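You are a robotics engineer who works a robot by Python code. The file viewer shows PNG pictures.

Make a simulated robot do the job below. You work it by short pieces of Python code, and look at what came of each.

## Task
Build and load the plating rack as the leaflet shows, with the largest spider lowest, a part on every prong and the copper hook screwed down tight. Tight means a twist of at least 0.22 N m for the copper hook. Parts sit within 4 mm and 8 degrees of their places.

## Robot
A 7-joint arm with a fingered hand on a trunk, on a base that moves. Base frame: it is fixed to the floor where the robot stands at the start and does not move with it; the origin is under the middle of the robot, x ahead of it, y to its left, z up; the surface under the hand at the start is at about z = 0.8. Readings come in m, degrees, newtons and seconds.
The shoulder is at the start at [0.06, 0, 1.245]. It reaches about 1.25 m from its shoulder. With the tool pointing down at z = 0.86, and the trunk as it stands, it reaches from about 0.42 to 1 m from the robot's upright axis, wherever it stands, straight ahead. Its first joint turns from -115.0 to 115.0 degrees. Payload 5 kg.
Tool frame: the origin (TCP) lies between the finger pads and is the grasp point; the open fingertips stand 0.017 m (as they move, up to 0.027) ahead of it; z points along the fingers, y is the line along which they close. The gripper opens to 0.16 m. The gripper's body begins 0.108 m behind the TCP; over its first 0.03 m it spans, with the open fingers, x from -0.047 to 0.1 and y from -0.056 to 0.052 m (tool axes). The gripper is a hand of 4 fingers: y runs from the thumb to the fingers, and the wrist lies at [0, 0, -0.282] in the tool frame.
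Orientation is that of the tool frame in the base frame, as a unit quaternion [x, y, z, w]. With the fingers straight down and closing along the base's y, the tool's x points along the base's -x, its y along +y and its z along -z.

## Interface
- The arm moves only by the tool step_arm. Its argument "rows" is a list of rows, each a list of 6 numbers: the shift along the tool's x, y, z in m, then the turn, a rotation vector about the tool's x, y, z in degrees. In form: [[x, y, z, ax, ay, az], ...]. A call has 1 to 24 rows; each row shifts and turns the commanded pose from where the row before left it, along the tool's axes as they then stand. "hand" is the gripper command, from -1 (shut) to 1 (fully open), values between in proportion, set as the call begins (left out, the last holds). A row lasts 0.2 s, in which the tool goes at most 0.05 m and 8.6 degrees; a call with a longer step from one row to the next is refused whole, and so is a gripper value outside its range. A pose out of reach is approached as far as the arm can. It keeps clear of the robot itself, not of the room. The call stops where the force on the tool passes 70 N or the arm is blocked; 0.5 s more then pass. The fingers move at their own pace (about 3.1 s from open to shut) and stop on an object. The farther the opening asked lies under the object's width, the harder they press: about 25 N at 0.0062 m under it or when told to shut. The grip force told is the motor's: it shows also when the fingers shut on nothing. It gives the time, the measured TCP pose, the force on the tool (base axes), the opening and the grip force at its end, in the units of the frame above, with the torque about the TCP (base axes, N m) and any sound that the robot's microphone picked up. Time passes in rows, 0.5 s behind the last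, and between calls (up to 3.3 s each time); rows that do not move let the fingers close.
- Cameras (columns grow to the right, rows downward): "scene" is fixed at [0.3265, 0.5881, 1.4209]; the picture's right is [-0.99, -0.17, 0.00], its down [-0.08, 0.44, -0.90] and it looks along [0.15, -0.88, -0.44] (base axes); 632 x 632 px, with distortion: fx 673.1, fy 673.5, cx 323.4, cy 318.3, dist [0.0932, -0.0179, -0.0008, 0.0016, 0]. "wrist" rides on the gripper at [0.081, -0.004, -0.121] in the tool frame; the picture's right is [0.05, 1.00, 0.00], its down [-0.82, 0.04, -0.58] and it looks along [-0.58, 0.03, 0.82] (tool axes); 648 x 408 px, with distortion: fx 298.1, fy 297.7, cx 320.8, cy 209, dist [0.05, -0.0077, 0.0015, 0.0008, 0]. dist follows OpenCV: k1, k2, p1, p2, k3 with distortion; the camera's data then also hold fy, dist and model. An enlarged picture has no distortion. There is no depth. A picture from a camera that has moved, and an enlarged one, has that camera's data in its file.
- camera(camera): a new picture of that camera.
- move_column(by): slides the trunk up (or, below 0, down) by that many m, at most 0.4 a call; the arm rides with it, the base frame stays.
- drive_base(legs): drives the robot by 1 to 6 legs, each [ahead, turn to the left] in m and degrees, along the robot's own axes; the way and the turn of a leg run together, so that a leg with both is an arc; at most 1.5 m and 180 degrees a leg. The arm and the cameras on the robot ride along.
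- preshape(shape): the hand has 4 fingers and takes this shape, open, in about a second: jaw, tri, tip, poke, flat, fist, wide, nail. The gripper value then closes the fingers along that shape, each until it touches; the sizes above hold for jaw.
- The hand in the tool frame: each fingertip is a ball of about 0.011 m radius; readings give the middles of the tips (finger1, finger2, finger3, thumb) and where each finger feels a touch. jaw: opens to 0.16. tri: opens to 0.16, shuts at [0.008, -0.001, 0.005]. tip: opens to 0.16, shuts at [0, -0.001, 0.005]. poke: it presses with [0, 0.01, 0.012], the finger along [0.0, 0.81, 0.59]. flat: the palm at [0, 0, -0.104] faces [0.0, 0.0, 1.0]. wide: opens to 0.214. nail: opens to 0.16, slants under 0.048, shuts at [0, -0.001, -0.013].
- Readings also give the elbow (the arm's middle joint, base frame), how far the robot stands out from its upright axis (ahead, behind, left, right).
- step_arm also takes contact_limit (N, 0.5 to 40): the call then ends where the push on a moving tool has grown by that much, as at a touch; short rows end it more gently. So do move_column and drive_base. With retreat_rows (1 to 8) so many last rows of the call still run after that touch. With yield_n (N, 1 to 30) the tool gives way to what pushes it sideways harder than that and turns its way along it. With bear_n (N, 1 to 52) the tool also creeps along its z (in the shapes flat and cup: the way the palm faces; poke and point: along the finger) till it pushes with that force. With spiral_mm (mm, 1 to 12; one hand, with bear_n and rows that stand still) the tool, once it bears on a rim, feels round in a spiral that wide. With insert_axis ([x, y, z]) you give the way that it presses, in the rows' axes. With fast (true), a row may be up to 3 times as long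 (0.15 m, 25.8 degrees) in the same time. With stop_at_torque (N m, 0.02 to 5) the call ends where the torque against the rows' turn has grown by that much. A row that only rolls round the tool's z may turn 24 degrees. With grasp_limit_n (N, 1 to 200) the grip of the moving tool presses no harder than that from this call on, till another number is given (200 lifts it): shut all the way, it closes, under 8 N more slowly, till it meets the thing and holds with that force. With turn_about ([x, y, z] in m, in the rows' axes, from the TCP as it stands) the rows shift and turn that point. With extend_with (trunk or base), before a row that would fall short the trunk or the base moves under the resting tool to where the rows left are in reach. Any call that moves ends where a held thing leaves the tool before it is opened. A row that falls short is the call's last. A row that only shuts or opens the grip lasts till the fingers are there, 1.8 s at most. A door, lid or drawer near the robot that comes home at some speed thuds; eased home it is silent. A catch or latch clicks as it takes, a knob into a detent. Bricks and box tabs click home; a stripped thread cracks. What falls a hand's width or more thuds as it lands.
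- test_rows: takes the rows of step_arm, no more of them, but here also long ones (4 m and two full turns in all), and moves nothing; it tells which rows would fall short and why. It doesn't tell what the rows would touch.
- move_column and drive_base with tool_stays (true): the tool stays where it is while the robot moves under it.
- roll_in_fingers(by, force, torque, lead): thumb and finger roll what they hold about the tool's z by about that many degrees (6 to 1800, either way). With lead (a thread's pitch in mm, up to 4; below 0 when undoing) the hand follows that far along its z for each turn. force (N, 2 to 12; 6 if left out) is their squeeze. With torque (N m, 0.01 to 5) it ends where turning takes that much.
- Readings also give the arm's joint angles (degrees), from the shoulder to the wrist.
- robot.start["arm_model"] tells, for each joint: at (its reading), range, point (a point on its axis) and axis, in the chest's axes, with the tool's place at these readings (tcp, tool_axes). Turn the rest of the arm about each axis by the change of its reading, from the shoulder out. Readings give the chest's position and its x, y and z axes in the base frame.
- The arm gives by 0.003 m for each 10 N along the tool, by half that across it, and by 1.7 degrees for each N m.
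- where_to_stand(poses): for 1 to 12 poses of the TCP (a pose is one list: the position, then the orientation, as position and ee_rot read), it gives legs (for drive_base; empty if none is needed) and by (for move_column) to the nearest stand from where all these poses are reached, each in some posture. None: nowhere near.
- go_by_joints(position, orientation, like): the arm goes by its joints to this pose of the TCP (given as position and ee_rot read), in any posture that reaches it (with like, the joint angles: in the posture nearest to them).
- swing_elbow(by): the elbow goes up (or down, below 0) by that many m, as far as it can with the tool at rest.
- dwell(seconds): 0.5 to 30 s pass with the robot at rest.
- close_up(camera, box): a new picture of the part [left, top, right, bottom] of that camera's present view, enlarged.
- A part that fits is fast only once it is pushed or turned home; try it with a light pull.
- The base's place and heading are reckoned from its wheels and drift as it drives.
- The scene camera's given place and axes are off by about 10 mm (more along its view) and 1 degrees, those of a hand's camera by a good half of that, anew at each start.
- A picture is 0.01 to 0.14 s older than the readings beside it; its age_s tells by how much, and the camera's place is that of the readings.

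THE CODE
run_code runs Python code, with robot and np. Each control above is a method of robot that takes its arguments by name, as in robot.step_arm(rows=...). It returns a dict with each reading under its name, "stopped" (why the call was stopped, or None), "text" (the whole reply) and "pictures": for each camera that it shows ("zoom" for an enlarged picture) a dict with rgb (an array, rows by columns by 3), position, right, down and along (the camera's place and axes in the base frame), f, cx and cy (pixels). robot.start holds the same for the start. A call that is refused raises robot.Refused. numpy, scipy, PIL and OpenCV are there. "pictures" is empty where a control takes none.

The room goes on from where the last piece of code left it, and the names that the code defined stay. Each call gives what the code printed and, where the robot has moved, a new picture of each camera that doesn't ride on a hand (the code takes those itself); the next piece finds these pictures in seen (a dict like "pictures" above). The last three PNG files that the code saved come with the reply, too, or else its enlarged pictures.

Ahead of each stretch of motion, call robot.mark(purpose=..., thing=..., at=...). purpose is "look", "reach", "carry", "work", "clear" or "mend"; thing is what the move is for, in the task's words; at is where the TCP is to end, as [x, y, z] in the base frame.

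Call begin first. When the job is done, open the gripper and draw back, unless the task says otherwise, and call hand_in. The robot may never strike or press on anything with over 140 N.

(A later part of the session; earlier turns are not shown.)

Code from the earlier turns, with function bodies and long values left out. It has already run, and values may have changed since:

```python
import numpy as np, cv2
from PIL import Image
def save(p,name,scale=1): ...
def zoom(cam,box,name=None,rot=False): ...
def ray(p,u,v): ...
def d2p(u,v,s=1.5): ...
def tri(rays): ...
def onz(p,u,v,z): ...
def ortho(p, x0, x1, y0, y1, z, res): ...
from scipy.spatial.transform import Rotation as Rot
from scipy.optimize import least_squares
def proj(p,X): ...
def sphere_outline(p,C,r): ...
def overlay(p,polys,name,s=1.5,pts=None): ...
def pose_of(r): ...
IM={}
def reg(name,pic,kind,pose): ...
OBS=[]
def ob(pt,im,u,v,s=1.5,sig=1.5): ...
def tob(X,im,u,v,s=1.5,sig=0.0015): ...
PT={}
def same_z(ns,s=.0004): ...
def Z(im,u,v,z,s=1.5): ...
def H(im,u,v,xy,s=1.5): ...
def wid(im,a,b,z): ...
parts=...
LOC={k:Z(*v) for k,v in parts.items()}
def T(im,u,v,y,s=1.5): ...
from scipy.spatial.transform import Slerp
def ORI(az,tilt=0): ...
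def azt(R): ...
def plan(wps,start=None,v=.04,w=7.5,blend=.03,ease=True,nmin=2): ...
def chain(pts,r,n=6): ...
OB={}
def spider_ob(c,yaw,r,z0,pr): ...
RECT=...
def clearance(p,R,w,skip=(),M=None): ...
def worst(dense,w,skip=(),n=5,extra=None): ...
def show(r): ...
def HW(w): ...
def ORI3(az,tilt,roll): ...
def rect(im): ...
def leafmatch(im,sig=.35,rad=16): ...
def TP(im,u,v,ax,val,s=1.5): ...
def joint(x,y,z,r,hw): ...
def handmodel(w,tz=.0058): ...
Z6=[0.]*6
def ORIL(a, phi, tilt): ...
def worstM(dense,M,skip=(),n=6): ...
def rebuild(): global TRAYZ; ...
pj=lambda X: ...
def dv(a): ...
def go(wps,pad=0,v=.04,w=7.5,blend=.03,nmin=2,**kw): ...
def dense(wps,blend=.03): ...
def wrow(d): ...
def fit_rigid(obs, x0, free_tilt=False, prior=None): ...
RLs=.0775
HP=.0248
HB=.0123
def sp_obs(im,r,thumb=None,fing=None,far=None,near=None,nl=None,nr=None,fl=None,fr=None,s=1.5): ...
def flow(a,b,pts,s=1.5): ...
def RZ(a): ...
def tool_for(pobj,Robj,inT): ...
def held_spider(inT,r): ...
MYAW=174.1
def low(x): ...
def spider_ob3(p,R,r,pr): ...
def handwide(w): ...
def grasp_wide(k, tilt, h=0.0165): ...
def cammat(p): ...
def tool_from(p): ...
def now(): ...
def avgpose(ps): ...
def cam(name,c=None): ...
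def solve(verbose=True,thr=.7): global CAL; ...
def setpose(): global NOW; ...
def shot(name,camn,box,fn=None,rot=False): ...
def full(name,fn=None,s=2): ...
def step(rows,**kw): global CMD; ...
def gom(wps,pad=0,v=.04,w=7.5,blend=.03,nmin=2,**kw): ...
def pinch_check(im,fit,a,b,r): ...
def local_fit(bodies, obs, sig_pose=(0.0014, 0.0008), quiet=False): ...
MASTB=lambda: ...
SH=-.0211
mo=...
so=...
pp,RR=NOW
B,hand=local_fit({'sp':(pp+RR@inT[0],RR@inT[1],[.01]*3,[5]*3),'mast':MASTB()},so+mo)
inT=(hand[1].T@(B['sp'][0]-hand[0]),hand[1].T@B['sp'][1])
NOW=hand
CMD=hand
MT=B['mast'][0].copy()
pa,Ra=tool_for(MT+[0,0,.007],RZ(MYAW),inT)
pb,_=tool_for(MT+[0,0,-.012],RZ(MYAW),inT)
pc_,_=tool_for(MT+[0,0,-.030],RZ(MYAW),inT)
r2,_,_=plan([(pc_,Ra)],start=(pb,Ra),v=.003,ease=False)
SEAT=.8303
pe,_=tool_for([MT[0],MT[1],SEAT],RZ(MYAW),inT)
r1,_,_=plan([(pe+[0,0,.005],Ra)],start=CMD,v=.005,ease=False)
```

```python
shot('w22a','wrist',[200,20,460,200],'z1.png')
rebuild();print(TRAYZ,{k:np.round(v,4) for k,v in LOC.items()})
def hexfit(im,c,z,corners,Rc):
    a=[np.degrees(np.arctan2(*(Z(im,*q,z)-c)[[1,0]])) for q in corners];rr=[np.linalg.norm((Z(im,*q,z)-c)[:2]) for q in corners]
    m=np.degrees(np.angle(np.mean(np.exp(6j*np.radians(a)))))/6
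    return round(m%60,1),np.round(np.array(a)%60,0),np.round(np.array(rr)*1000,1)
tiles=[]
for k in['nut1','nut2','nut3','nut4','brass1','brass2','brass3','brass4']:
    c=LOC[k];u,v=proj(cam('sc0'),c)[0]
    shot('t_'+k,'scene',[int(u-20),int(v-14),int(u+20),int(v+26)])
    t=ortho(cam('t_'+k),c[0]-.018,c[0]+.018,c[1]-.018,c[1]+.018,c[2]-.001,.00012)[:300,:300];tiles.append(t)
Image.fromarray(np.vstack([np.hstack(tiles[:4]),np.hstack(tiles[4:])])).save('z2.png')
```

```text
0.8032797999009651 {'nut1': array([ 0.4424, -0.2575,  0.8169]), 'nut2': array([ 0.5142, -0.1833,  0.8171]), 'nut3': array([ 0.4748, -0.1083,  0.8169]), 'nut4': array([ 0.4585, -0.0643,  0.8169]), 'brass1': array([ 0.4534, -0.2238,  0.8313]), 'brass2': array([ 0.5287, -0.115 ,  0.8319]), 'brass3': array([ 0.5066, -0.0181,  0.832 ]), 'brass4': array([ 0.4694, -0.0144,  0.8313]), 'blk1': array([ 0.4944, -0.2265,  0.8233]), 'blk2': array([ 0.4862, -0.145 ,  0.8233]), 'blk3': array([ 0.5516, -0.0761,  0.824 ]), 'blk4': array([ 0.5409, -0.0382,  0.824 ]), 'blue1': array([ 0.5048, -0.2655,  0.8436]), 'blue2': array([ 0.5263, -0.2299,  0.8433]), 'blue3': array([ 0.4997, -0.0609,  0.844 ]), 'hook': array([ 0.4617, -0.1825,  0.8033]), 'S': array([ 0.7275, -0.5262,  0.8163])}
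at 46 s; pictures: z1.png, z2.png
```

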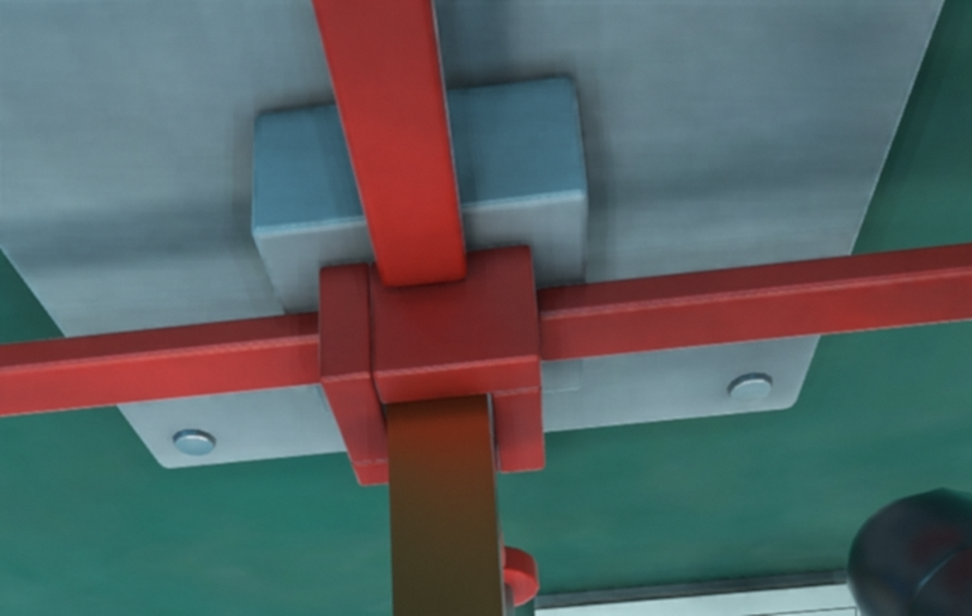

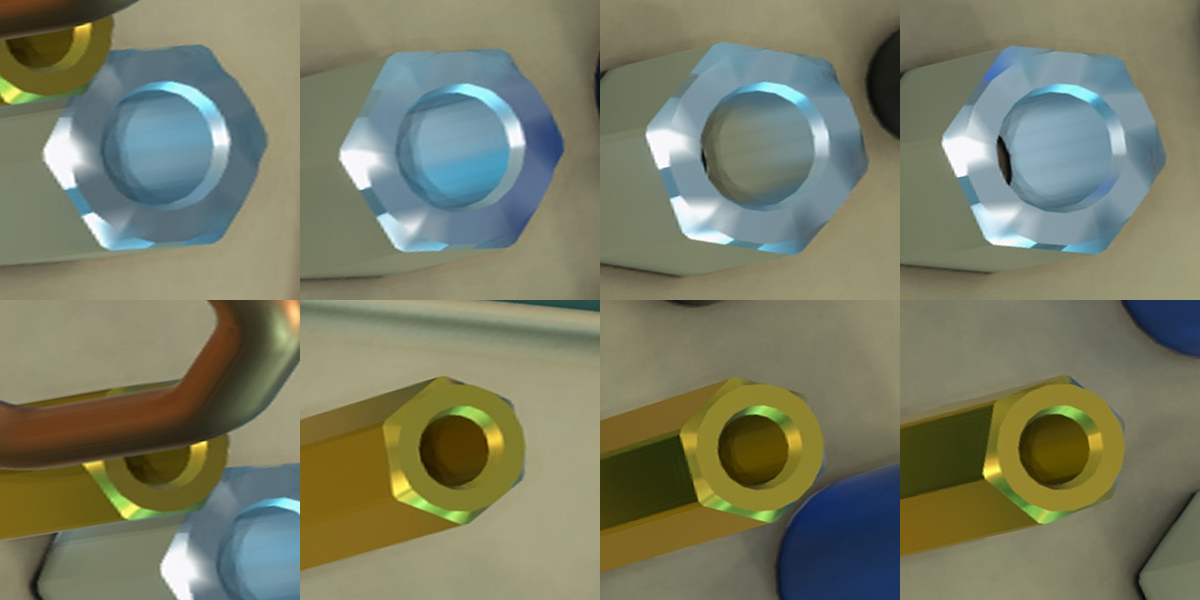

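```python
CORN={'nut1':94,'nut2':92.3,'nut3':83.6,'nut4':85.9,'brass1':38,'brass2':8.4,'brass3':15,'brass4':48.3}
_hm=handmodel
def handmodel(w,tz=.0058):
    M=_hm(w,tz);h=w/2+.011;t=w/2+.013
    M['th']=np.vstack([M['th']]+[[[s*.0065,-t-.004,.0175,.001]] for s in(-1,1)])
    k=float(np.clip((.036-w)/.03,0,1))
    if k>0:   # idle fingers follow at small openings
        a=np.radians(11*k);c,s=np.cos(a),np.sin(a)
        for n in('f1','f3'):
            y=M[n][:,1]-.037;z=M[n][:,2]+.106;M[n][:,1]=.037+y*c-z*s;M[n][:,2]=-.106+y*s+z*c
    return M
def check_pick(k,az,zc,wo,wc,tilt=0,n=3):
    R=ORI(az,tilt);g=np.array([LOC[k][0],LOC[k][1],zc])-R@[0,0,.005]
    a=worstM(([g+[0,0,d] for d in(0,.008,.02,.035)],[R]*4),handmodel(wo),skip=(k,),n=14)+worstM(([g],[R]),handmodel(wc),skip=(k,),n=14)
    best={}
    for nm,d in a:
        if nm not in('th-table','f2-table'): best[nm]=min(best.get(nm,99),d)
    return sorted(best.items(),key=lambda x:x[1])[:n]
TRAYZ=.8035
OB['Lr']=spider_ob(np.r_[MT[:2],0],MYAW,RLs,SEAT,.006);OB['Lr']=[(a,b,c,SEAT,e) for a,b,c,d,e in OB['Lr']]
for k in['nut1','nut2','nut3','nut4']:
    for j in range(-3,3):
        az=CORN[k]+60*j;print(k,round(az),check_pick(k,az,TRAYZ+.0138,.032,.02))
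def prong(r,a,z): return np.r_[MT[:2]+r*dv(a)[:2],z]
for a in(174.1,84.1,-5.9,-95.9):
    for d in(-60,-30,0,30,60,90):
        R=ORI(a+d);g=prong(RLs,a,SEAT+.004+.0138)-R@[0,0,.005]
        if a==174.1: print(a,d,worstM(([g+[0,0,q] for q in(0,.02,.04,.08)],[R]*4),handmodel(.032),n=4))
```

```text
nut1 -86 [('th-blue1', -2.2), ('f2-rim', -1.9), ('th-blk1', 10.3)]
nut1 -26 [('th-brass1', -16.4), ('th-hook', -11.8), ('f2-rim', 2.9)]
nut1 34 [('th-rim', 0.3), ('f1-Lr', 0.9), ('f3-mast', 4.6)]
nut1 94 [('f1-blue2', -8.8), ('f2-blue1', -5.0), ('th-rim', -2.2)]
nut1 154 [('f2-brass1', -15.0), ('f1-hook', -14.0), ('f2-hook', -7.0)]
nut1 214 [('f3-hook', 1.0), ('f2-rim', 2.5), ('th-rim', 4.2)]
nut2 -88 [('f2-hook', -25.6), ('th-rim', -0.9), ('f3-hook', -0.3)]
nut2 -28 [('f2-blk1', -5.9), ('f1-blue1', -5.8), ('f3-nut1', -0.8)]
nut2 32 [('f2-blue2', -9.6), ('th-blk2', -4.9), ('f1-M', -3.9)]
nut2 92 [('th-hook', -25.4), ('f3-M', -0.0), ('f2-rim', 0.6)]
nut2 152 [('th-blk1', -4.9), ('f1-blk3', -4.5), ('f2-brass2', 6.3)]
nut2 212 [('th-blue2', -11.6), ('f2-blk2', -5.8), ('f3-blue3', -0.2)]
nut3 -96 [('th-brass2', -2.8), ('f2-rim', 8.5), ('th-blk2', 15.0)]
nut3 -36 [('f1-hook', -16.2), ('th-blue3', -9.2), ('f1-brass1', 1.3)]
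nut3 24 [('f2-blk2', -10.6), ('f3-hook', -10.0), ('th-nut4', -8.6)]
nut3 84 [('f2-brass2', -7.2), ('th-rim', 6.3), ('f1-blk3', 14.9)]
nut3 144 [('f2-blue3', -11.8), ('f1-brass3', -5.5), ('th-hook', -0.5)]
nut3 204 [('th-blk2', -12.6), ('f2-nut4', -6.6), ('f3-brass4', -2.8)]
nut4 -94 [('th-blue3', -17.9), ('f2-rim', -2.0), ('f1-table', 15.1)]
nut4 -34 [('th-brass4', -1.7), ('f2-rim', 3.7), ('th-brass3', 5.8)]
nut4 26 [('f3-hook', -11.1), ('f2-nut3', -6.4), ('th-rim', 1.2)]
nut4 86 [('f2-blue3', -16.9), ('th-rim', -2.6), ('f3-brass2', 7.4)]
nut4 146 [('f2-brass4', -2.2), ('th-rim', 1.8), ('f2-brass3', 3.2)]
nut4 206 [('th-nut3', -8.4), ('f2-rim', 2.6), ('f2-brass4', 10.5)]
174.1 -60 [('f3-mast', -9.8), ('f1-Lr', 1.4), ('palm-mast', 2.9), ('f2-Lr', 4.9)]
174.1 -30 [('f3-Lr', 1.4), ('f2-Lr', 9.6), ('th-Lr', 10.0), ('palm-mast', 11.3)]
174.1 0 [('palm-mast', 8.2), ('f2-Lr', 9.6), ('th-Lr', 10.0), ('th-mast', 23.9)]
174.1 30 [('f2-Lr', 9.6), ('th-Lr', 10.0), ('palm-mast', 11.5), ('th-mast', 22.4)]
174.1 60 [('palm-mast', 2.8), ('th-Lr', 5.1), ('f2-Lr', 9.6), ('th-mast', 15.5)]
174.1 90 [('th-mast', -7.5), ('th-Lr', 1.8), ('f2-Lr', 9.6), ('palm-mast', 14.0)]
at 46 s; pictures: none, as the robot has not moved
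```

```python
def handmodel(w,tz=.0058):
    M={};h=w/2+.011;t=w/2+.013
    ft,fd,fp=[0,h,tz],[0,h+.016,tz-.018],[0,.056+(w-.033)*.3,-.052]
    tt_,td,tp_=[0,-t,.004],[0,-t-.010,-.020],[0,-.061-(w-.033)*.3,-.055]
    M['f2']=chain([ft,fd,fp,[0,.037,-.106]],.011)+joint(*fd,.0108,.009)+joint(*fp,.012,.011)+[[s*.005,h,.0165,.001] for s in(-1,1)]
    M['th']=chain([tt_,td,tp_,[0,-.037,-.106]],.013)+joint(*td,.0122,.011)+joint(*tp_,.0145,.013)+[[s*.0065,-t-.004,.0175,.001] for s in(-1,1)]
    k=float(np.clip((.036-w)/.03,0,1));a=np.radians(11*k);c,s=np.cos(a),np.sin(a)
    for n,x in(('f1',.03),('f3',-.03)):
        A=np.array(chain([[x,.123,-.0135],[x,.102,-.031],[x,.075,-.064],[x,.037,-.106]],.011)+joint(x,.102,-.031,.0108,.009))
        y=A[:,1]-.037;z=A[:,2]+.106;A[:,1]=.037+y*c-z*s;A[:,2]=-.106+y*s+z*c;M[n]=A
    M['palm']=[[x,y,z,.012] for x in np.linspace(-.037,.037,5) for y in np.linspace(-.045,.045,5) for z in(-.118,-.155)]+[[-.056,y,z,.006] for y in(-.012,0,.012) for z in(-.131,-.15)]
    M['cam']=[[x,y,z,.012] for x,z in((.06,-.137),(.086,-.127),(.094,-.143),(.088,-.12)) for y in(-.014,0,.008)]
    M['arm']=chain([[0,0,-.2],[0,0,-.3]],.05,4)
    return {k:np.array(v) for k,v in M.items()}
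tc=[Z('trayB',20,640,.806),Z('trayB',790,820,.806),Z('trayA',897,270,.806),Z('trayA',265,172,.806)]
OB['rim']=[(*(a+(b-a)*t)[:2],.002,.8,.8062) for a,b in zip(tc,tc[1:]+tc[:1]) for t in np.linspace(0,1,60)]
def fastclear(p,R,Ms,skip=(),lift=(0,),ignore=('rim',)):
    # smallest gap of the hand (at these heights over p) to all things
    names=[];C=[]
    for on,cs in OB.items():
        if on in skip or on in ignore: continue
        C+=list(cs);names+=[on]*len(cs)
    C=np.array(C);near=np.hypot(C[:,0]-p[0],C[:,1]-p[1])<.22;C=C[near];names=np.array(names)[near]
    best=(9,'')
    for M in Ms:
        A=np.vstack(list(M.values()));hn=np.concatenate([[k]*len(v) for k,v in M.items()]);X=A[:,:3]@R.T+p;r=A[:,3]
        dr=np.hypot(X[:,None,0]-C[:,0],X[:,None,1]-C[:,1])-C[:,2]
        # swept upward: only the lowest place counts for things that stand on the table
        dz=X[:,None,2]-C[:,4]
        d=np.where(dz<0,dr,np.hypot(np.maximum(dr,0),dz))-r[:,None]
        i,j=np.unravel_index(d.argmin(),d.shape)
        if d[i,j]<best[0]: best=(d[i,j],hn[i]+'-'+names[j])
        idle=np.isin(hn,['f1','f3','cam','palm']);dt=(X[idle,2]-r[idle]-TRAYZ).min()
        if dt<best[0]: best=(dt,'idle-table')
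        for on,(o,a,b) in RECT.items():
            s=np.clip((X-o)@a/(a@a),0,1);t=np.clip((X-o)@b/(b@b),0,1);dd=(np.linalg.norm(X-o-s[:,None]*a-t[:,None]*b,axis=1)-r-.002)
            if dd.min()<best[0]: best=(dd.min(),hn[dd.argmin()]+'-'+on)
    return round(best[0]*1000,1),best[1]
def search(k,zc,wo,wc,azs,tilts=(0,),skip=(),top=8,rolls=(0,)):
    Ms=[handmodel(wo),handmodel(wc)];out=[]
    for az in azs:
        b=None
        for t in tilts:
          for ro in rolls:
            R=ORI3(az,t,ro) if ro else ORI(az,t);g=np.array([LOC[k][0],LOC[k][1],zc])-R@[0,0,.005]
            d,n=fastclear(g,R,Ms,skip=(k,)+tuple(skip))
            if b is None or d-.03*abs(t)-.1*abs(ro)>b[0]-.03*abs(b[2])-.1*abs(b[3]): b=(d,round(az),t,ro,n)
        out.append(b)
    return sorted(out,reverse=True)[:top]
for k in['nut1','nut2','nut3','nut4']:
    azs=[CORN[k]+60*j+s for j in range(-3,3) for s in(-10,-5,0,5,10)]
    print(k,CORN[k]%60);[print('   ',[float(b[0]),*b[1:]]) for b in search(k,TRAYZ+.0138,.029,.021,azs,(-15,0,15,25),top=6)]
```

```text
nut1 34
    [11.4, 224, 0, 0, 'f2-brass1']
    [9.6, 219, 0, 0, 'f2-brass1']
    [7.2, 214, 0, 0, 'f3-hook']
    [5.4, 209, 15, 0, 'idle-table']
    [5.3, -76, -15, 0, 'th-brass1']
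    [5.1, 39, 0, 0, 'f3-mast']
nut2 32.3
    [-1.3, -38, -15, 0, 'f3-nut1']
    [-3.2, 162, 0, 0, 'th-blk1']
    [-3.2, 142, -15, 0, 'th-blk1']
    [-3.4, 42, 0, 0, 'th-blk2']
    [-3.7, 157, 0, 0, 'th-blk1']
    [-3.9, 152, 0, 0, 'f1-blk3']
nut3 23.599999999999994
    [2.1, -86, -15, 0, 'th-brass2']
    [1.6, -106, 15, 0, 'th-brass2']
    [0.3, -91, -15, 0, 'th-brass2']
    [-0.1, -101, 15, 0, 'th-brass2']
    [-1.3, 94, 25, 0, 'f2-brass2']
    [-1.6, -96, 0, 0, 'th-brass2']
nut4 25.900000000000006
    [3.9, 136, 0, 0, 'f2-blue3']
    [3.5, 141, 0, 0, 'f2-brass4']
    [2.4, 146, -15, 0, 'f2-brass4']
    [2.3, -39, 0, 0, 'th-brass4']
    [1.9, -44, 0, 0, 'th-blue3']
    [0.3, -34, 0, 0, 'th-brass4']
at 46 s; pictures: none, as the robot has not moved
```

```python
def search2(k,zc,wo,wc,azs,tilts,dxs,skip=(),top=8):
    Ms=[handmodel(wo),handmodel(wc)];out=[]
    for az in azs:
        b=None
        for t in tilts:
          for dx in dxs:
            R=ORI(az,t);g=np.array([LOC[k][0],LOC[k][1],zc])-R@[0,0,.005]+dx*dv(az)
            d,n=fastclear(g,R,Ms,skip=(k,)+tuple(skip));sc=d-.03*abs(t)-300*abs(dx)
            if b is None or sc>b[0]: b=(round(float(sc),1),float(d),round(az),t,dx,n)
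        out.append(b)
    for b in sorted(out,reverse=True)[:top]: print('   ',b[1:])
for k,sk in(('nut2',('nut1','nut3','nut4')),('nut3',('nut1','nut4','nut2'))):
    print(k,'flats at hand az',CORN[k]%60);search2(k,TRAYZ+.0138,.029,.021,[CORN[k]+s for s in range(-180,180,5)],(-25,-15,-8,0,8,15,25),(-.003,0,.003),sk,12)
```

```text
nut2 flats at hand az 32.3
    (3.5, -53, 8, 0, 'f2-blk1')
    (3.0, 127, -8, 0, 'th-blk1')
    (3.1, -58, 15, 0, 'f2-hook')
    (3.1, -48, 0, -0.003, 'f2-hook')
    (3.2, 132, -8, 0.003, 'th-blk1')
    (2.3, 122, -15, 0, 'th-hook')
    (2.4, 117, -15, -0.003, 'th-hook')
    (2.3, -63, 15, 0.003, 'f2-hook')
    (0.7, -43, -8, 0, 'f2-blk1')
    (-0.0, 137, 0, 0, 'th-blk1')
    (0.5, -38, -8, -0.003, 'f2-blk1')
    (-0.8, 52, 0, 0, 'th-blk2')
nut3 flats at hand az 23.599999999999994
    (8.2, 114, -8, 0.003, 'f1-blk4')
    (7.0, -66, 0, 0, 'th-brass2')
    (7.6, -61, 0, 0.003, 'th-brass2')
    (7.4, 109, 0, 0.003, 'f2-brass2')
    (6.2, -71, -8, 0, 'th-brass2')
    (5.4, 119, -8, 0, 'f1-blk4')
    (5.4, 124, -15, 0, 'idle-table')
    (5.4, -76, -15, 0, 'idle-table')
    (5.7, 54, -8, 0.003, 'f2-brass2')
    (4.8, 59, -8, 0, 'f2-brass2')
    (4.6, 244, 15, 0, 'th-blk2')
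    (5.3, -81, -15, -0.003, 'th-brass2')
at 46 s; pictures: none, as the robot has not moved
```

```python
p0,R0=CMD
Rn=ORI(219);n1=LOC['nut1']
sl=Slerp([0,1],Rot.from_matrix([R0,Rn]))
wps=[(p0+R0@[0,0,-.075],R0),(np.array([.44,-.315,.955]),sl([.7]).as_matrix()[0])]
d=dense(wps,.04);print(worstM(d,handwide(.185)),worstM((d[0][-1:],d[1][-1:]),handmodel(.16)))
robot.mark(purpose='clear',thing='largest spider',at=[.44,-.315,.955])
step([Z6]*3,hand=.185/.107-1)
go(wps,v=.035,blend=.04)
robot.mark(purpose='reach',thing='nut',at=[float(n1[0]),float(n1[1]),.822])
last=robot.preshape(shape='tip');show(last);setpose()
full('w23','z1.png');shot('h23','scene',[265,330,375,410],'z2.png')
```

```text
[('f1-Lr', 8.9), ('th-Lr', 9.9), ('palm-mast', 11.4), ('th-mast', 14.0), ('f2-Lr', 18.3), ('f3-mast', 21.0)] [('th-mast', 19.3), ('f2-hook', 78.6), ('f3-hook', 88.1), ('th-Lr', 93.4), ('palm-mast', 104.5), ('f2-brass1', 109.0)]
t 48.0 stopped None p [ 0.5184 -0.4369  0.8607] az/tilt/roll (np.float64(165.76), np.float64(34.71), np.float64(4.97)) F [0.6, 0.2, 0.0] T [-0.02, 0.0, 0.01] w 0.1843 gf 0.1
  tips [0.0002, 0.1033, -0.0015] [-0.0007, -0.1053, -0.0037] j [83.3, 55.8, 33.1, 123.0, -14.0, -13.1, -127.8]
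  | mean force: [-0.04, 0.16, -0.12]
  | joints allow a turn about the tool's z of: [170.0, -160.0]
  meas-cmd mm [ 0.3  0.7 -0.8] deg [ 0.04 -0.09 -0.  ]
t 50.4 stopped None p [ 0.4415 -0.3147  0.9537] az/tilt/roll (np.float64(202.87), np.float64(10.61), np.float64(-1.92)) F [0.2, 0.9, 0.1] T [-0.04, -0.02, -0.01] w 0.1845 gf 0.1
  tips [0.0002, 0.1033, -0.0015] [-0.0007, -0.1053, -0.0037] j [68.6, 32.9, 27.3, 133.0, -24.8, 12.4, -134.9]
  | joints allow a turn about the tool's z of: [360.0, -80.0]
  meas-cmd mm [ 1.5  0.3 -1.3] deg [0.08 0.13 0.01]
t 51.3 stopped None p [ 0.4413 -0.3143  0.9542] az/tilt/roll (np.float64(202.9), np.float64(10.64), np.float64(-1.81)) F [0.2, -0.2, -0.9] T [-0.01, -0.01, -0.03] w 0.1591 gf 0.1
  tips [-0.0003, 0.0914, 0.0059] [-0.0008, -0.0945, 0.003] j [68.6, 32.8, 27.3, 133.1, -24.7, 12.5, -134.9]
at 51 s; pictures: scene, z1.png, z2.png
```

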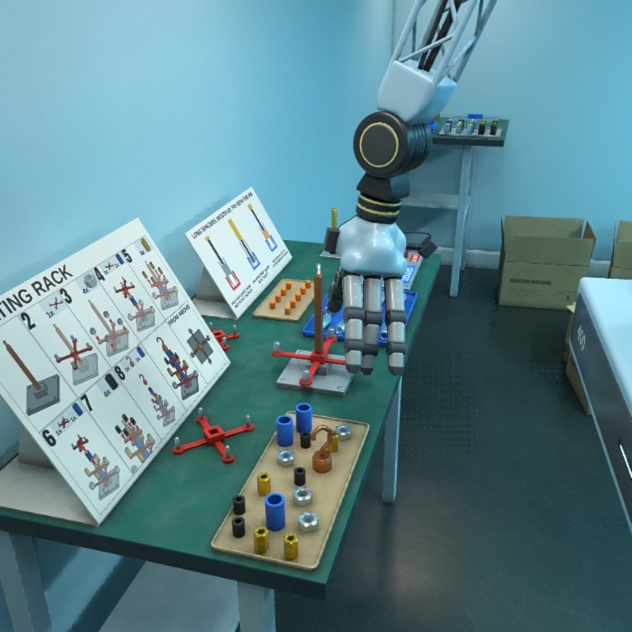

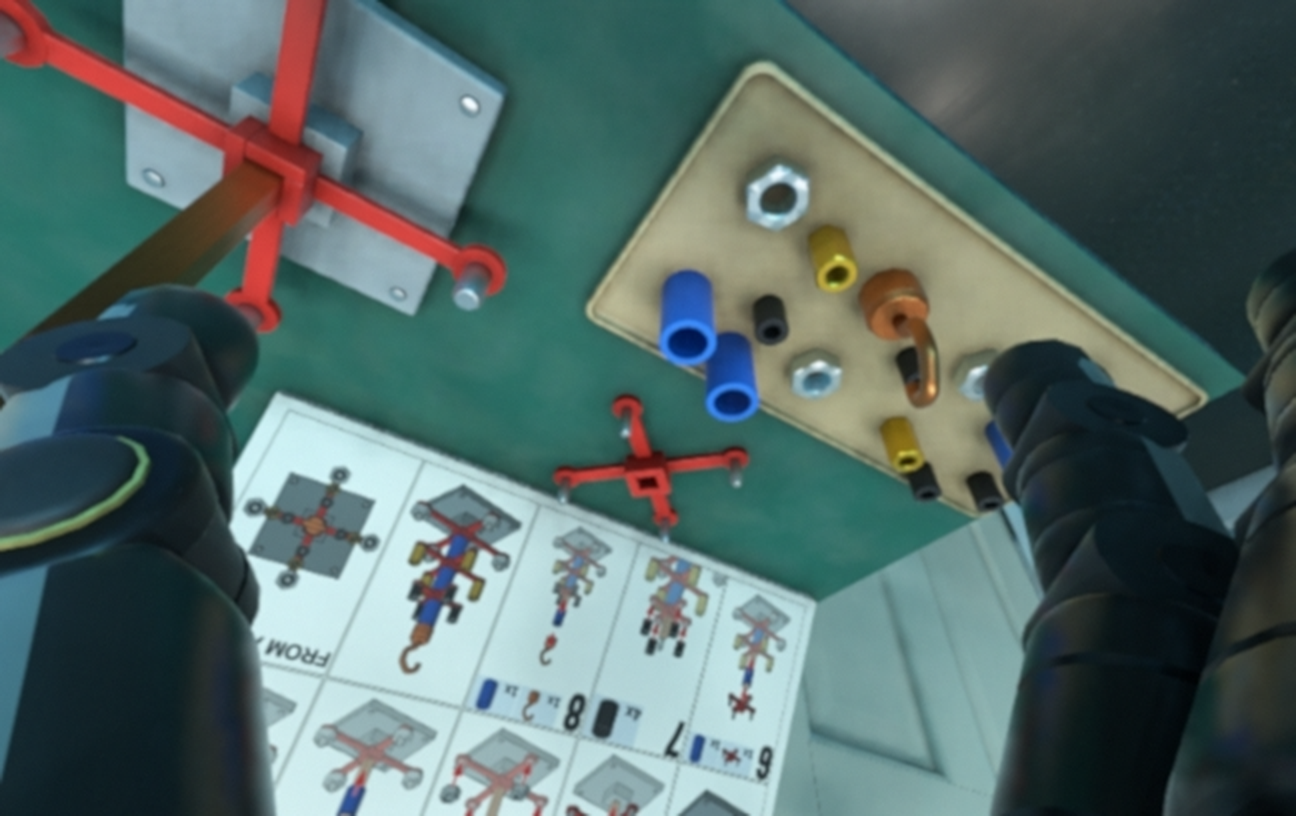

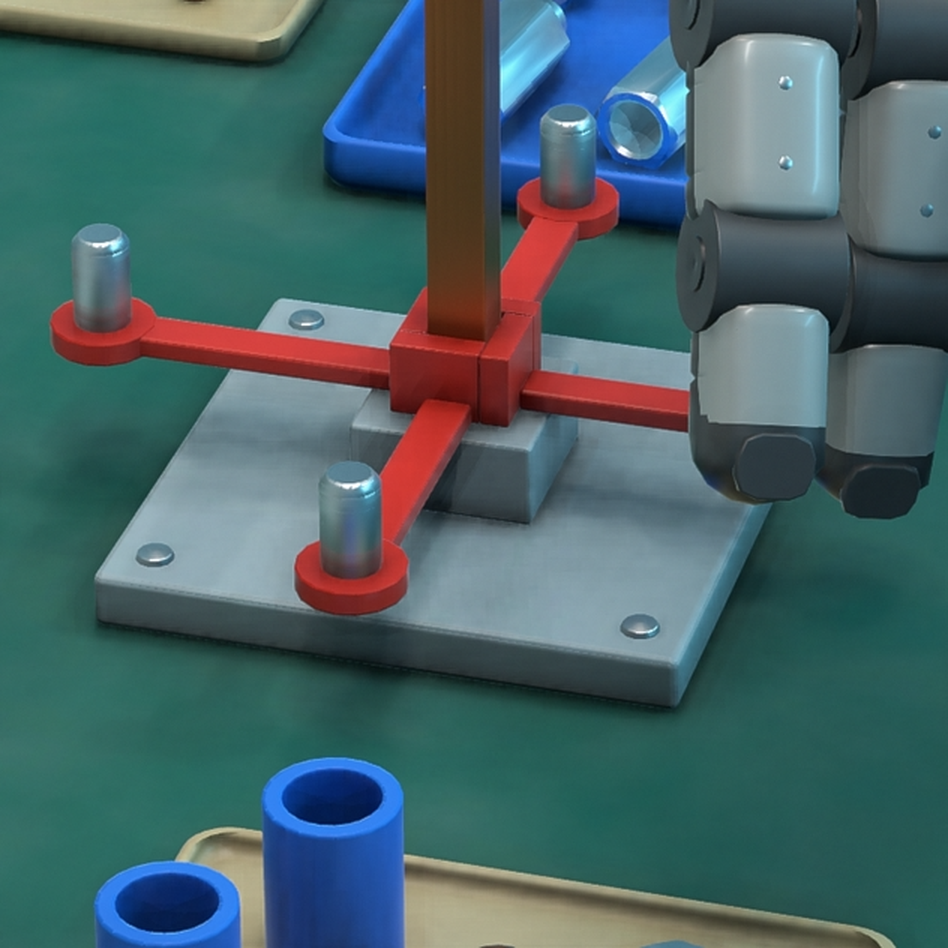

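```python
shot('w23a','wrist',[310,70,510,240],'z1.png');shot('w23b','wrist',[50,20,270,180],'z2.png');shot('w23c','wrist',[100,190,420,408])
```

```text
at 51 s; pictures: z1.png, z2.png
```

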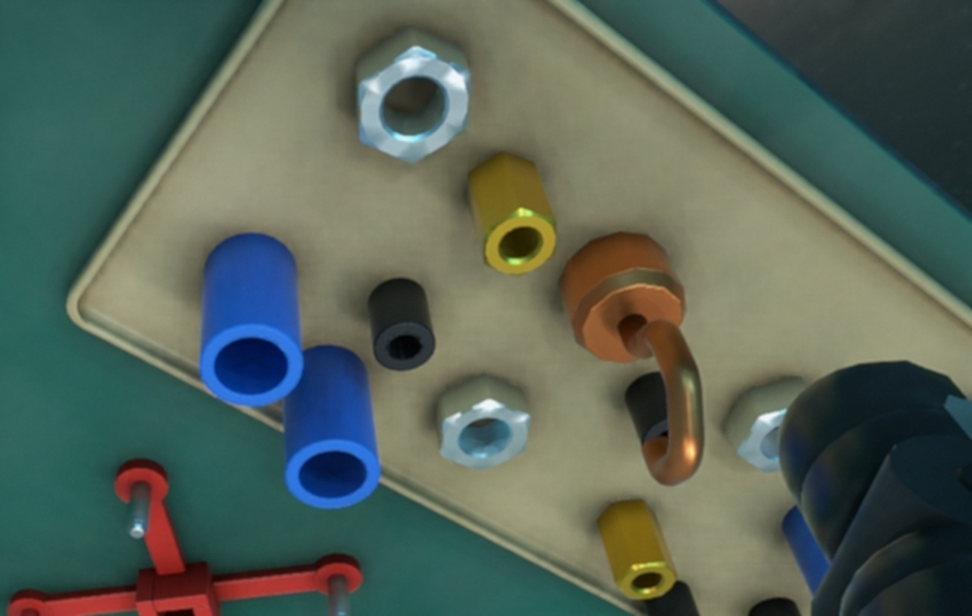

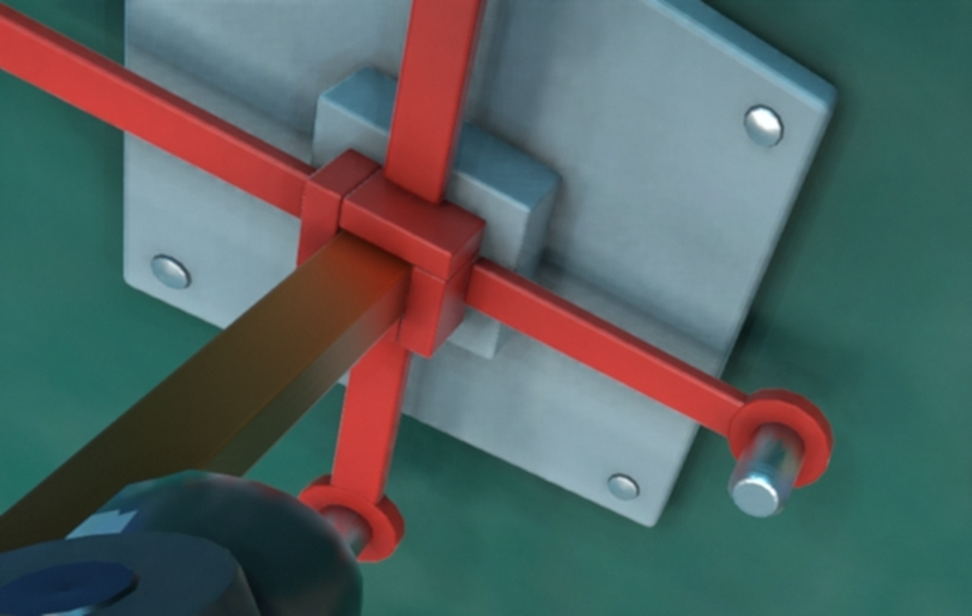

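```python
for n,q in {'nut1':(413,105),'brass1':(520,244),'blk1':(404,347),'blue1':(251,366),'blue2':(332,475),'nut2':(484,435),'brass2':(646,581),'Mp2':(137,533)}.items(): ob(n,'w23a',*q,sig=2)
for n in('nut1','brass1','blk1'): ob(n,*parts[n][:3],sig=2)
for n,q in {'screwFL':(171,272),'screwNL':(623,487),'screwNR':(764,126),'R84':(756,496),'Rh1':(446,279),'Rh2':(429,358)}.items(): ob(n,'w23b',*q)
for n,q in {'screwFL':(306,319),'screwNL':(155,554),'screwNR':(639,626),'R84':(349,470),'Rh1':(508,360),'Rh2':(389,344)}.items(): ob(n,'h23',*q)
ob('screwFL','w22a',194,441);ob('screwNL','w22a',750,386)
leafmatch('w23c',.5)
solve(['top','R84','Rh1','Rh2','nut1','brass1','blk1','blue1','blue2','nut2','brass2'],thr=.9)
rebuild();TRAYZ=.8035
zr=PT['R84'][2];print([Z('h23',*q,zr) for q in((99,231),(569,111))],Z('h22',787,611,zr))
```

```text
w23c 24 of 56
cost 91.0 771 scene rot [ 0.0513 -0.272   0.111 ] t [ 4.5071 -3.1958 14.3165] wrist rot [ 0.118  -0.0583 -0.3673] t [ 1.4617  5.0215 16.6849]
sd [0.0708 0.1045 0.0706] [1.5947 1.3141 1.1188] [0.0821 0.0846 0.0835] [0.3892 0.3823 0.4296]
 pose [ 0.4415 -0.3146  0.9556] [-0.013  0.082  0.002] [-0.28  0.41 -0.77]
 pose [ 0.5181 -0.4376  0.8615] [ 0.014 -0.016  0.008] [0.5  0.41 0.29]
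 pose [ 0.5593 -0.3089  1.219 ] [-0.044 -0.035 -0.016] [ 0.32 -0.34  0.65]
 pose [ 0.5968 -0.1984  1.0574] [ 0.03  -0.054 -0.   ] [ 0.62 -0.02  0.33]
 pose [ 0.6077 -0.1475  0.9835] [ 0.118  0.023 -0.034] [-2.15  0.46 -0.54]
 pose [ 0.6337 -0.1436  0.8637] [-0.011 -0.015 -0.006] [ 0.28 -0.08  0.56]
 pose [ 0.634  -0.0894  0.8236] [-0.001  0.007 -0.007] [-0.13 -0.2  -0.11]
 pose [ 0.6355 -0.0922  0.8742] [0.008 0.01  0.038] [-0.18  0.38 -0.24]
 pose [ 0.6388 -0.0742  0.8811] [-0.005  0.01  -0.04 ] [ 0.09 -0.94 -0.06]
 pose [ 0.639  -0.0741  0.8808] [-0.124  0.039  0.063] [ 0.15  0.05 -0.4 ]
 pose [ 0.644  -0.0773  0.858 ] [ 0.01  -0.027 -0.014] [-0.05 -0.25  0.4 ]
R84 [ 0.5192 -0.3574  0.8544] [0.7 0.6 0.7]
Rh1 [ 0.5015 -0.4214  0.8458] [1.4 0.9 1.5]
Rh2 [ 0.5248 -0.424   0.8446] [0.8 0.6 0.7]
blk1 [ 0.4939 -0.2258  0.8235] [0.6 0.6 0.7]
blue1 [ 0.5043 -0.2654  0.8435] [0.6 0.6 0.6]
blue2 [ 0.5258 -0.2292  0.8434] [0.6 0.6 0.6]
brass1 [ 0.4528 -0.2235  0.8312] [0.6 0.6 0.7]
brass2 [ 0.5284 -0.115   0.8314] [0.5 0.6 0.6]
nut1 [ 0.4419 -0.2585  0.8158] [0.6 0.6 0.8]
nut2 [ 0.5138 -0.1836  0.8163] [0.5 0.6 0.7]
top [ 0.5114 -0.4348  1.0101] [0.6 0.6 0.9]
 res ('@3b', 'h2', array([ 0.49, -1.26]))
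 res ('Rh1', 'h23', array([-1.47, -1.12]))
 res ('Rh1', 'w23b', array([ 0.47, -2.89]))
 res ('blue2', 'wtray', array([1.34, 0.05]))
 res ('tool', 'hand2', array([-1.98, -2.81]))
 res ('tool', 'w3b', array([0.16, 1.56]))
 res ('tool', 'w9f', array([-1.3 , -0.67]))
[array([ 0.5888, -0.4433,  0.8544]), array([ 0.5027, -0.5123,  0.8544])] [ 0.4334 -0.4256  0.8544]
at 51 s; pictures: none, as the robot has not moved
```

```python
OBS[:]=[o for o in OBS if o[0]!='Rh1']
MC=np.array([.5112,-.4348,0]);MYAW=174.0;SEAT=.8298
OB['Lr']=[(a,b,c,SEAT,e) for a,b,c,d,e in spider_ob(MC,MYAW,RLs,SEAT,.006)]
def timed_check(wps,w0_,w1_,v=.04,blend=.03,skip=(),n=5,held=None,start=None):
    rows,poses,_=plan(wps,start=CMD if start is None else start,v=v,blend=blend);best={}
    ps=[CMD if start is None else start]+poses
    for i in range(len(ps)-1):
        for f in(0,.33,.66,1):
            t=(i+f)*.2;w=w0_+np.clip(w1_-w0_,-.045*t,.06*t)
            p=ps[i][0]+(ps[i+1][0]-ps[i][0])*f;R=Slerp([0,1],Rot.from_matrix([ps[i][1],ps[i+1][1]]))([f]).as_matrix()[0]
            M=handmodel(w) if w<.07 else dict(handmodel(w),**{k:v for k,v in handmodel(.07).items() if k in()})
            if held is not None: M['held']=np.array(held)
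            for k,d in clearance(p,R,w,skip,M).items(): best[k]=min(best.get(k,9),d)
    print(len(rows),'rows',[(k[0]+'-'+k[1],round(float(d)*1000,1)) for k,d in sorted(best.items(),key=lambda x:x[1])[:n]])
    return rows
Rn=ORI(218);g=np.array([*LOC['nut1'][:2],TRAYZ+.019])
wps=[(g+[0,0,.07],Rn),(g+[0,0,.03],Rn)]
rows=timed_check(wps,.16,.031,v=.0125)
step(rows,hand=HW(.031))
shot('w24','wrist',[215,50,425,220],'z1.png');shot('h24','scene',[290,370,390,470],'z2.png');print(last['fingertips'])
```

```text
12 rows [('f2-brass1', 18.3), ('th-mast', 19.1), ('th-blue1', 20.3), ('f2-nut1', 26.6), ('th-nut1', 27.3)]
t 54.2 stopped None p [ 0.4413 -0.2575  0.8521] az/tilt/roll (np.float64(218.17), np.float64(-0.11), np.float64(0.04)) F [0.0, 0.0, -0.4] T [-0.01, -0.02, 0.01] w 0.0326 gf 1.0
  tips [-0.0009, 0.0212, 0.0045] [0.0005, -0.0297, 0.0031] j [40.4, 42.4, 7.0, 131.5, -36.9, 8.0, -126.6]
  | joints allow a turn about the tool's z of: [360.0, -80.0]
  meas-cmd mm [-0.6  1.  -0.4] deg [-0.04  0.11  0.17]
[[0.0302, 0.1227, -0.0144], [-0.0009, 0.0212, 0.0045], [-0.0306, 0.124, -0.0139], [0.0005, -0.0297, 0.0031]]
at 54 s; pictures: scene, z1.png, z2.png
```

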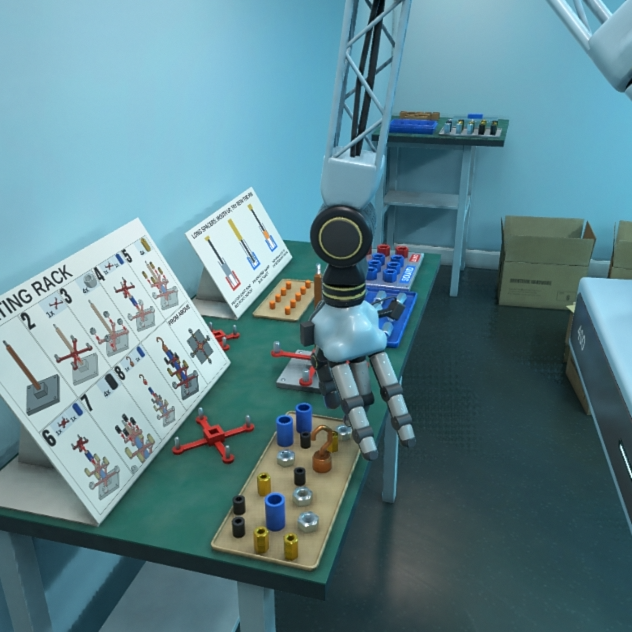

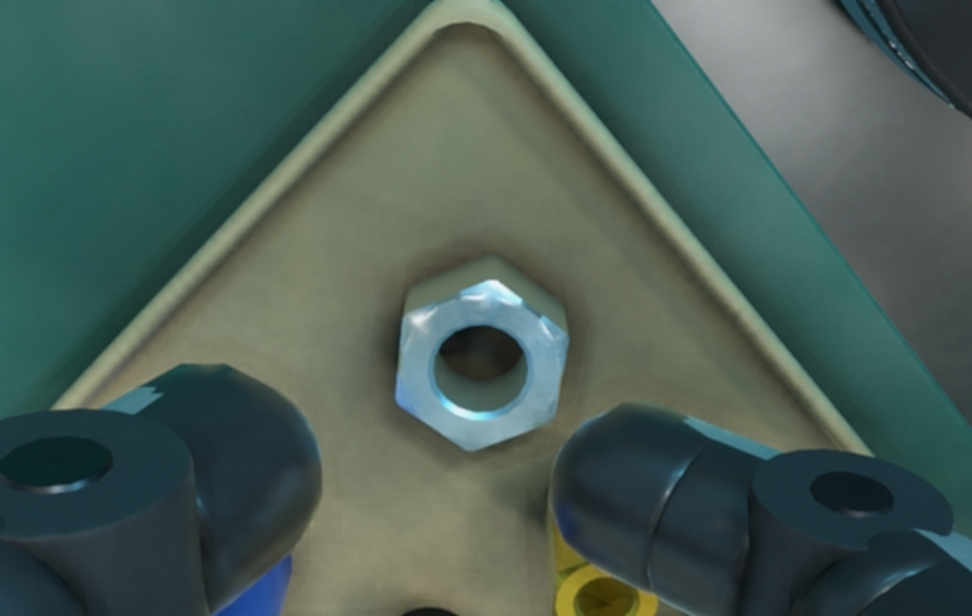

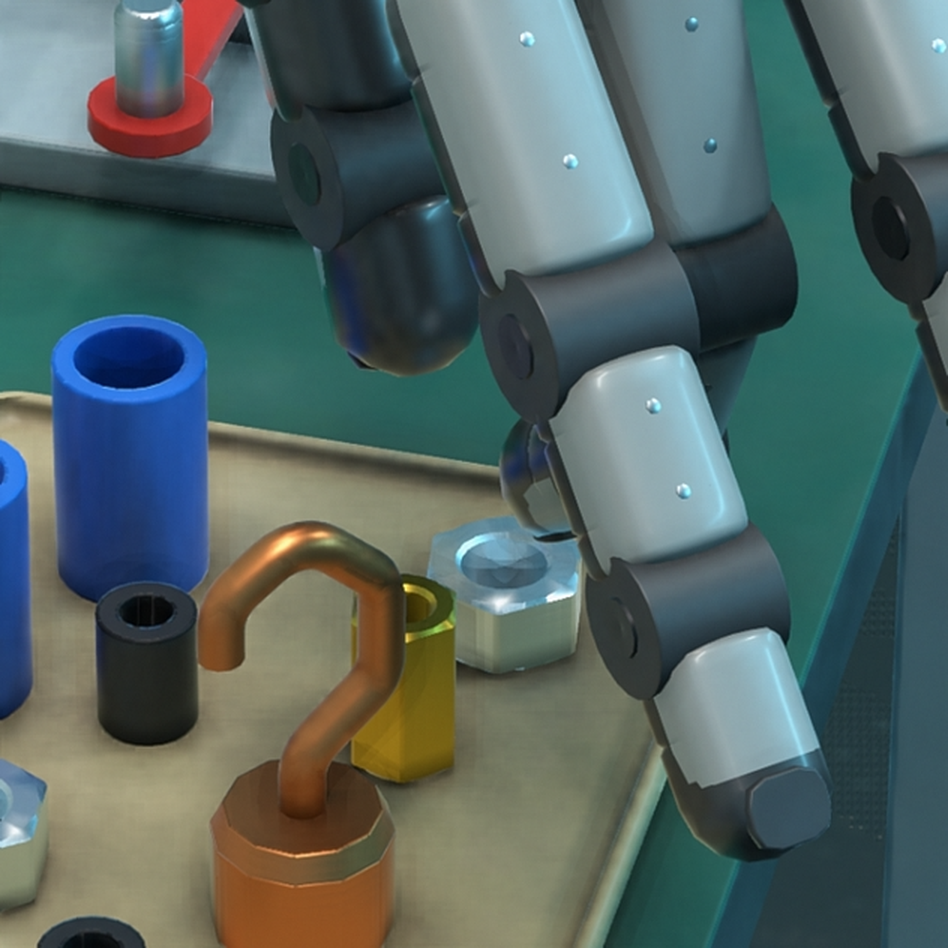

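```python
from scipy.ndimage import map_coordinates
from scipy.optimize import minimize
def edge_score(p,G,pts,nrm,eps=.00018):
    a=proj(p,pts+nrm*eps);b=proj(p,pts-nrm*eps);h,w=G.shape[:2]
    ok=(a[:,0]>1)&(a[:,0]<w-2)&(a[:,1]>1)&(a[:,1]<h-2)
    d=np.stack([map_coordinates(G[...,c],a[:,::-1].T,order=1)-map_coordinates(G[...,c],b[:,::-1].T,order=1) for c in range(3)],1)
    return np.mean(np.sqrt(np.minimum(np.linalg.norm(d,axis=1),60))*ok)
def circ(r,n=72,z=0):
    t=np.linspace(0,2*np.pi,n,endpoint=False);N=np.stack([np.cos(t),np.sin(t),0*t],1);return N*r+[0,0,z],N
def hexo(af,yaw,n=7,z=0):
    P_=[];N=[]
    for k in range(6):
        nn=dv(yaw+30+60*k);tn=dv(yaw+120+60*k)
        for s in np.linspace(-.2,.2,n): P_.append(nn*af/2+tn*af*s+[0,0,z]);N.append(nn)
    return np.array(P_),np.array(N)
SHAPE={'nut':dict(r=[.0069+.0008],af=.024,h=.013),'bra':dict(r=[.0039,.005],af=.016,h=.028),'blk':dict(r=[.0041,.0079],af=None,h=.020),'blu':dict(r=[.0088,.0122],af=None,h=.040)}
def ringfit(im,c,kind,yaw=0,rng=.003,fn=None,R=np.eye(3),yr=12):
    p=cam(im);G=cv2.GaussianBlur(p['rgb'].astype(np.float32),(0,0),.9);sh=SHAPE[kind];c=np.array(c,float)
    def model(y):
        ms=[circ(r) for r in sh['r']]
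        if sh['af']: ms.append(hexo(sh['af'],y,12))
        return np.vstack([m[0] for m in ms])@R.T,np.vstack([m[1] for m in ms])@R.T
    Pm,Nm=model(yaw);gs=np.arange(-rng,rng+1e-9,.0003)
    sc=lambda dx,dy,Pm,Nm,e=.00018:edge_score(p,G,c+[dx,dy,0]+Pm,Nm,e)
    _,dx,dy=max((sc(a,b,Pm,Nm,.0003),a,b) for a in gs for b in gs)
    y=yaw
    if sh['af']: y=max((sc(dx,dy,*model(t),.0003),t) for t in yaw+np.arange(-yr,yr+.1,1))[1]
    s=minimize(lambda x:-sc(x[0]*.001,x[1]*.001,*model(x[2])),[dx*1000,dy*1000,y],method='Nelder-Mead',options=dict(initial_simplex=np.array([dx*1000,dy*1000,y])+np.vstack([np.zeros(3),np.diag([.2,.2,1.])]),xatol=.01,fatol=1e-3))
    cc=c+[s.x[0]*.001,s.x[1]*.001,0];y=s.x[2]
    if fn:
        polys=[proj(p,cc+circ(r,73)[0]@R.T) for r in sh['r']]
        if sh['af']: polys.append(proj(p,cc+np.array([dv(y+60*k)*sh['af']/np.sqrt(3) for k in range(7)])@R.T))
        overlay(p,polys,fn)
    print('ring',np.round(cc,4),'shift mm',np.round((cc-c)[:2]*1000,2),'yaw',round(y,1),'score',round(-s.fun,2));return cc,y
shot('w24','wrist',[215,50,425,220])
c,yw=ringfit('w24',[*LOC['nut1'][:2],TRAYZ+.0128],'nut',94,fn='z1.png');print(NOW[0])
```

```text
ring [ 0.4411 -0.2582  0.8163] shift mm [-0.83  0.28] yaw 94.6 score 5.91
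[ 0.4414 -0.258   0.8527]
at 54 s; pictures: z1.png
```

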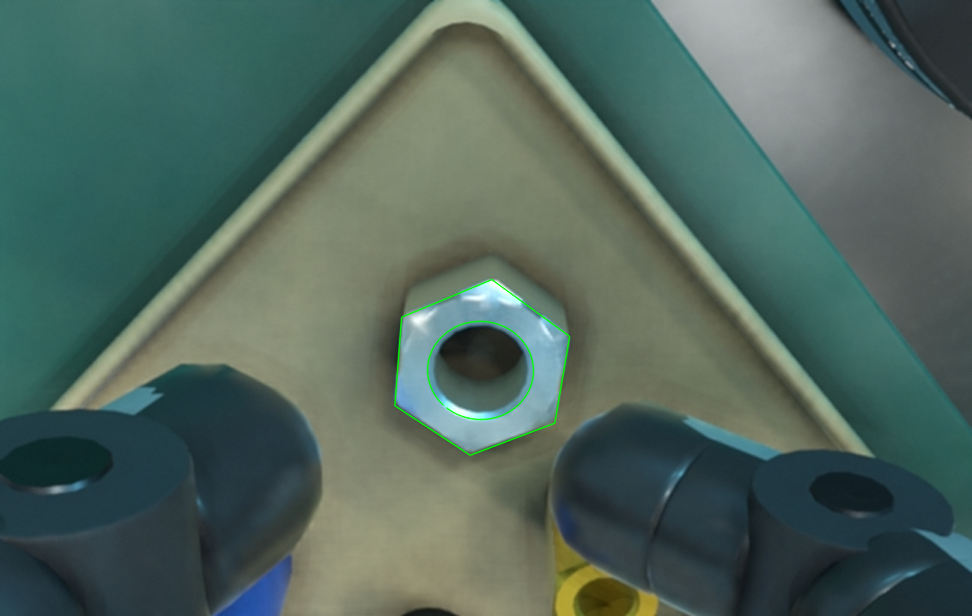

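```python
Rn=ORI(215.5);g=np.array([c[0],c[1],TRAYZ+.0185])
gom([(g,Rn)],v=.008,hand=HW(.034))
step([Z6]*3,hand=HW(.010),grasp_limit_n=8);print(last['fingertips'])
shot('w25','wrist',[215,90,425,250],'z1.png')
robot.mark(purpose='carry',thing='nut',at=[.434,-.427,.853])
step([wrow([0,0,d]) for d in(.003,.005,.004)]+[Z6]);print(last['fingertips'])
shot('w26','wrist',[215,90,425,250],'z2.png');shot('h26','scene',[290,370,390,470],'z3.png')
```

```text
t 55.8 stopped None p [ 0.4424 -0.2605  0.8233] az/tilt/roll (np.float64(215.53), np.float64(0.25), np.float64(0.04)) F [0.1, -0.2, 4.1] T [-0.06, -0.01, -0.02] w 0.0327 gf 0.0
  tips [-0.0003, 0.027, 0.0079] [-0.0004, -0.0289, 0.0043] j [37.9, 46.2, 3.9, 130.3, -36.6, 4.4, -124.2]
  | touch: [-, [0.003, 0.0264, 0.0193], -, [0.0031, -0.0326, 0.0187]]
  | joints allow a turn about the tool's z of: [360.0, -90.0]
  meas-cmd mm [ 0.8 -1.7  1.5] deg [ 0.15 -0.06  0.17]
t 56.9 stopped None p [ 0.4428 -0.2602  0.823 ] az/tilt/roll (np.float64(215.53), np.float64(0.22), np.float64(-0.07)) F [0.4, -0.4, 2.2] T [-0.11, -0.03, -0.02] w 0.0214 gf 8.0
  tips [-0.0001, 0.0197, 0.0068] [-0.0001, -0.0228, 0.0038] j [37.6, 46.2, 3.7, 130.4, -36.6, 4.2, -124.1]
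  | mean force: [0.24, -0.57, 2.96]
  | touch: [-, [0.0002, 0.0114, 0.0067], -, [0.0003, -0.0176, 0.0098]]
  | joints allow a turn about the tool's z of: [360.0, -90.0]
  meas-cmd mm [ 1.2 -1.4  1.2] deg [ 0.04 -0.1   0.17]
[[0.0299, 0.114, -0.0056], [-0.0001, 0.0197, 0.0068], [-0.0301, 0.1127, -0.0059], [-0.0001, -0.0228, 0.0038]]
t 58.2 stopped None p [ 0.4406 -0.2576  0.8335] az/tilt/roll (np.float64(215.64), np.float64(0.29), np.float64(0.15)) F [0.1, -0.3, -1.0] T [0.01, 0.01, -0.01] w 0.021 gf 8.2
  tips [-0.0001, 0.0197, 0.0068] [-0.0001, -0.0228, 0.0038] j [38.9, 44.8, 5.1, 130.8, -36.6, 5.7, -124.3]
  | touch: [-, [-0.0004, 0.0118, 0.0066], -, [0.0001, -0.0132, 0.0063]]
  | joints allow a turn about the tool's z of: [360.0, -80.0]
  meas-cmd mm [-1.   1.2 -0.3] deg [ 0.26 -0.03  0.28]
[[0.0293, 0.0952, 0.0045], [-0.0001, 0.0197, 0.0068], [-0.0299, 0.0966, 0.0044], [-0.0001, -0.0228, 0.0038]]
at 58 s; pictures: scene, z1.png, z2.png, z3.png
```

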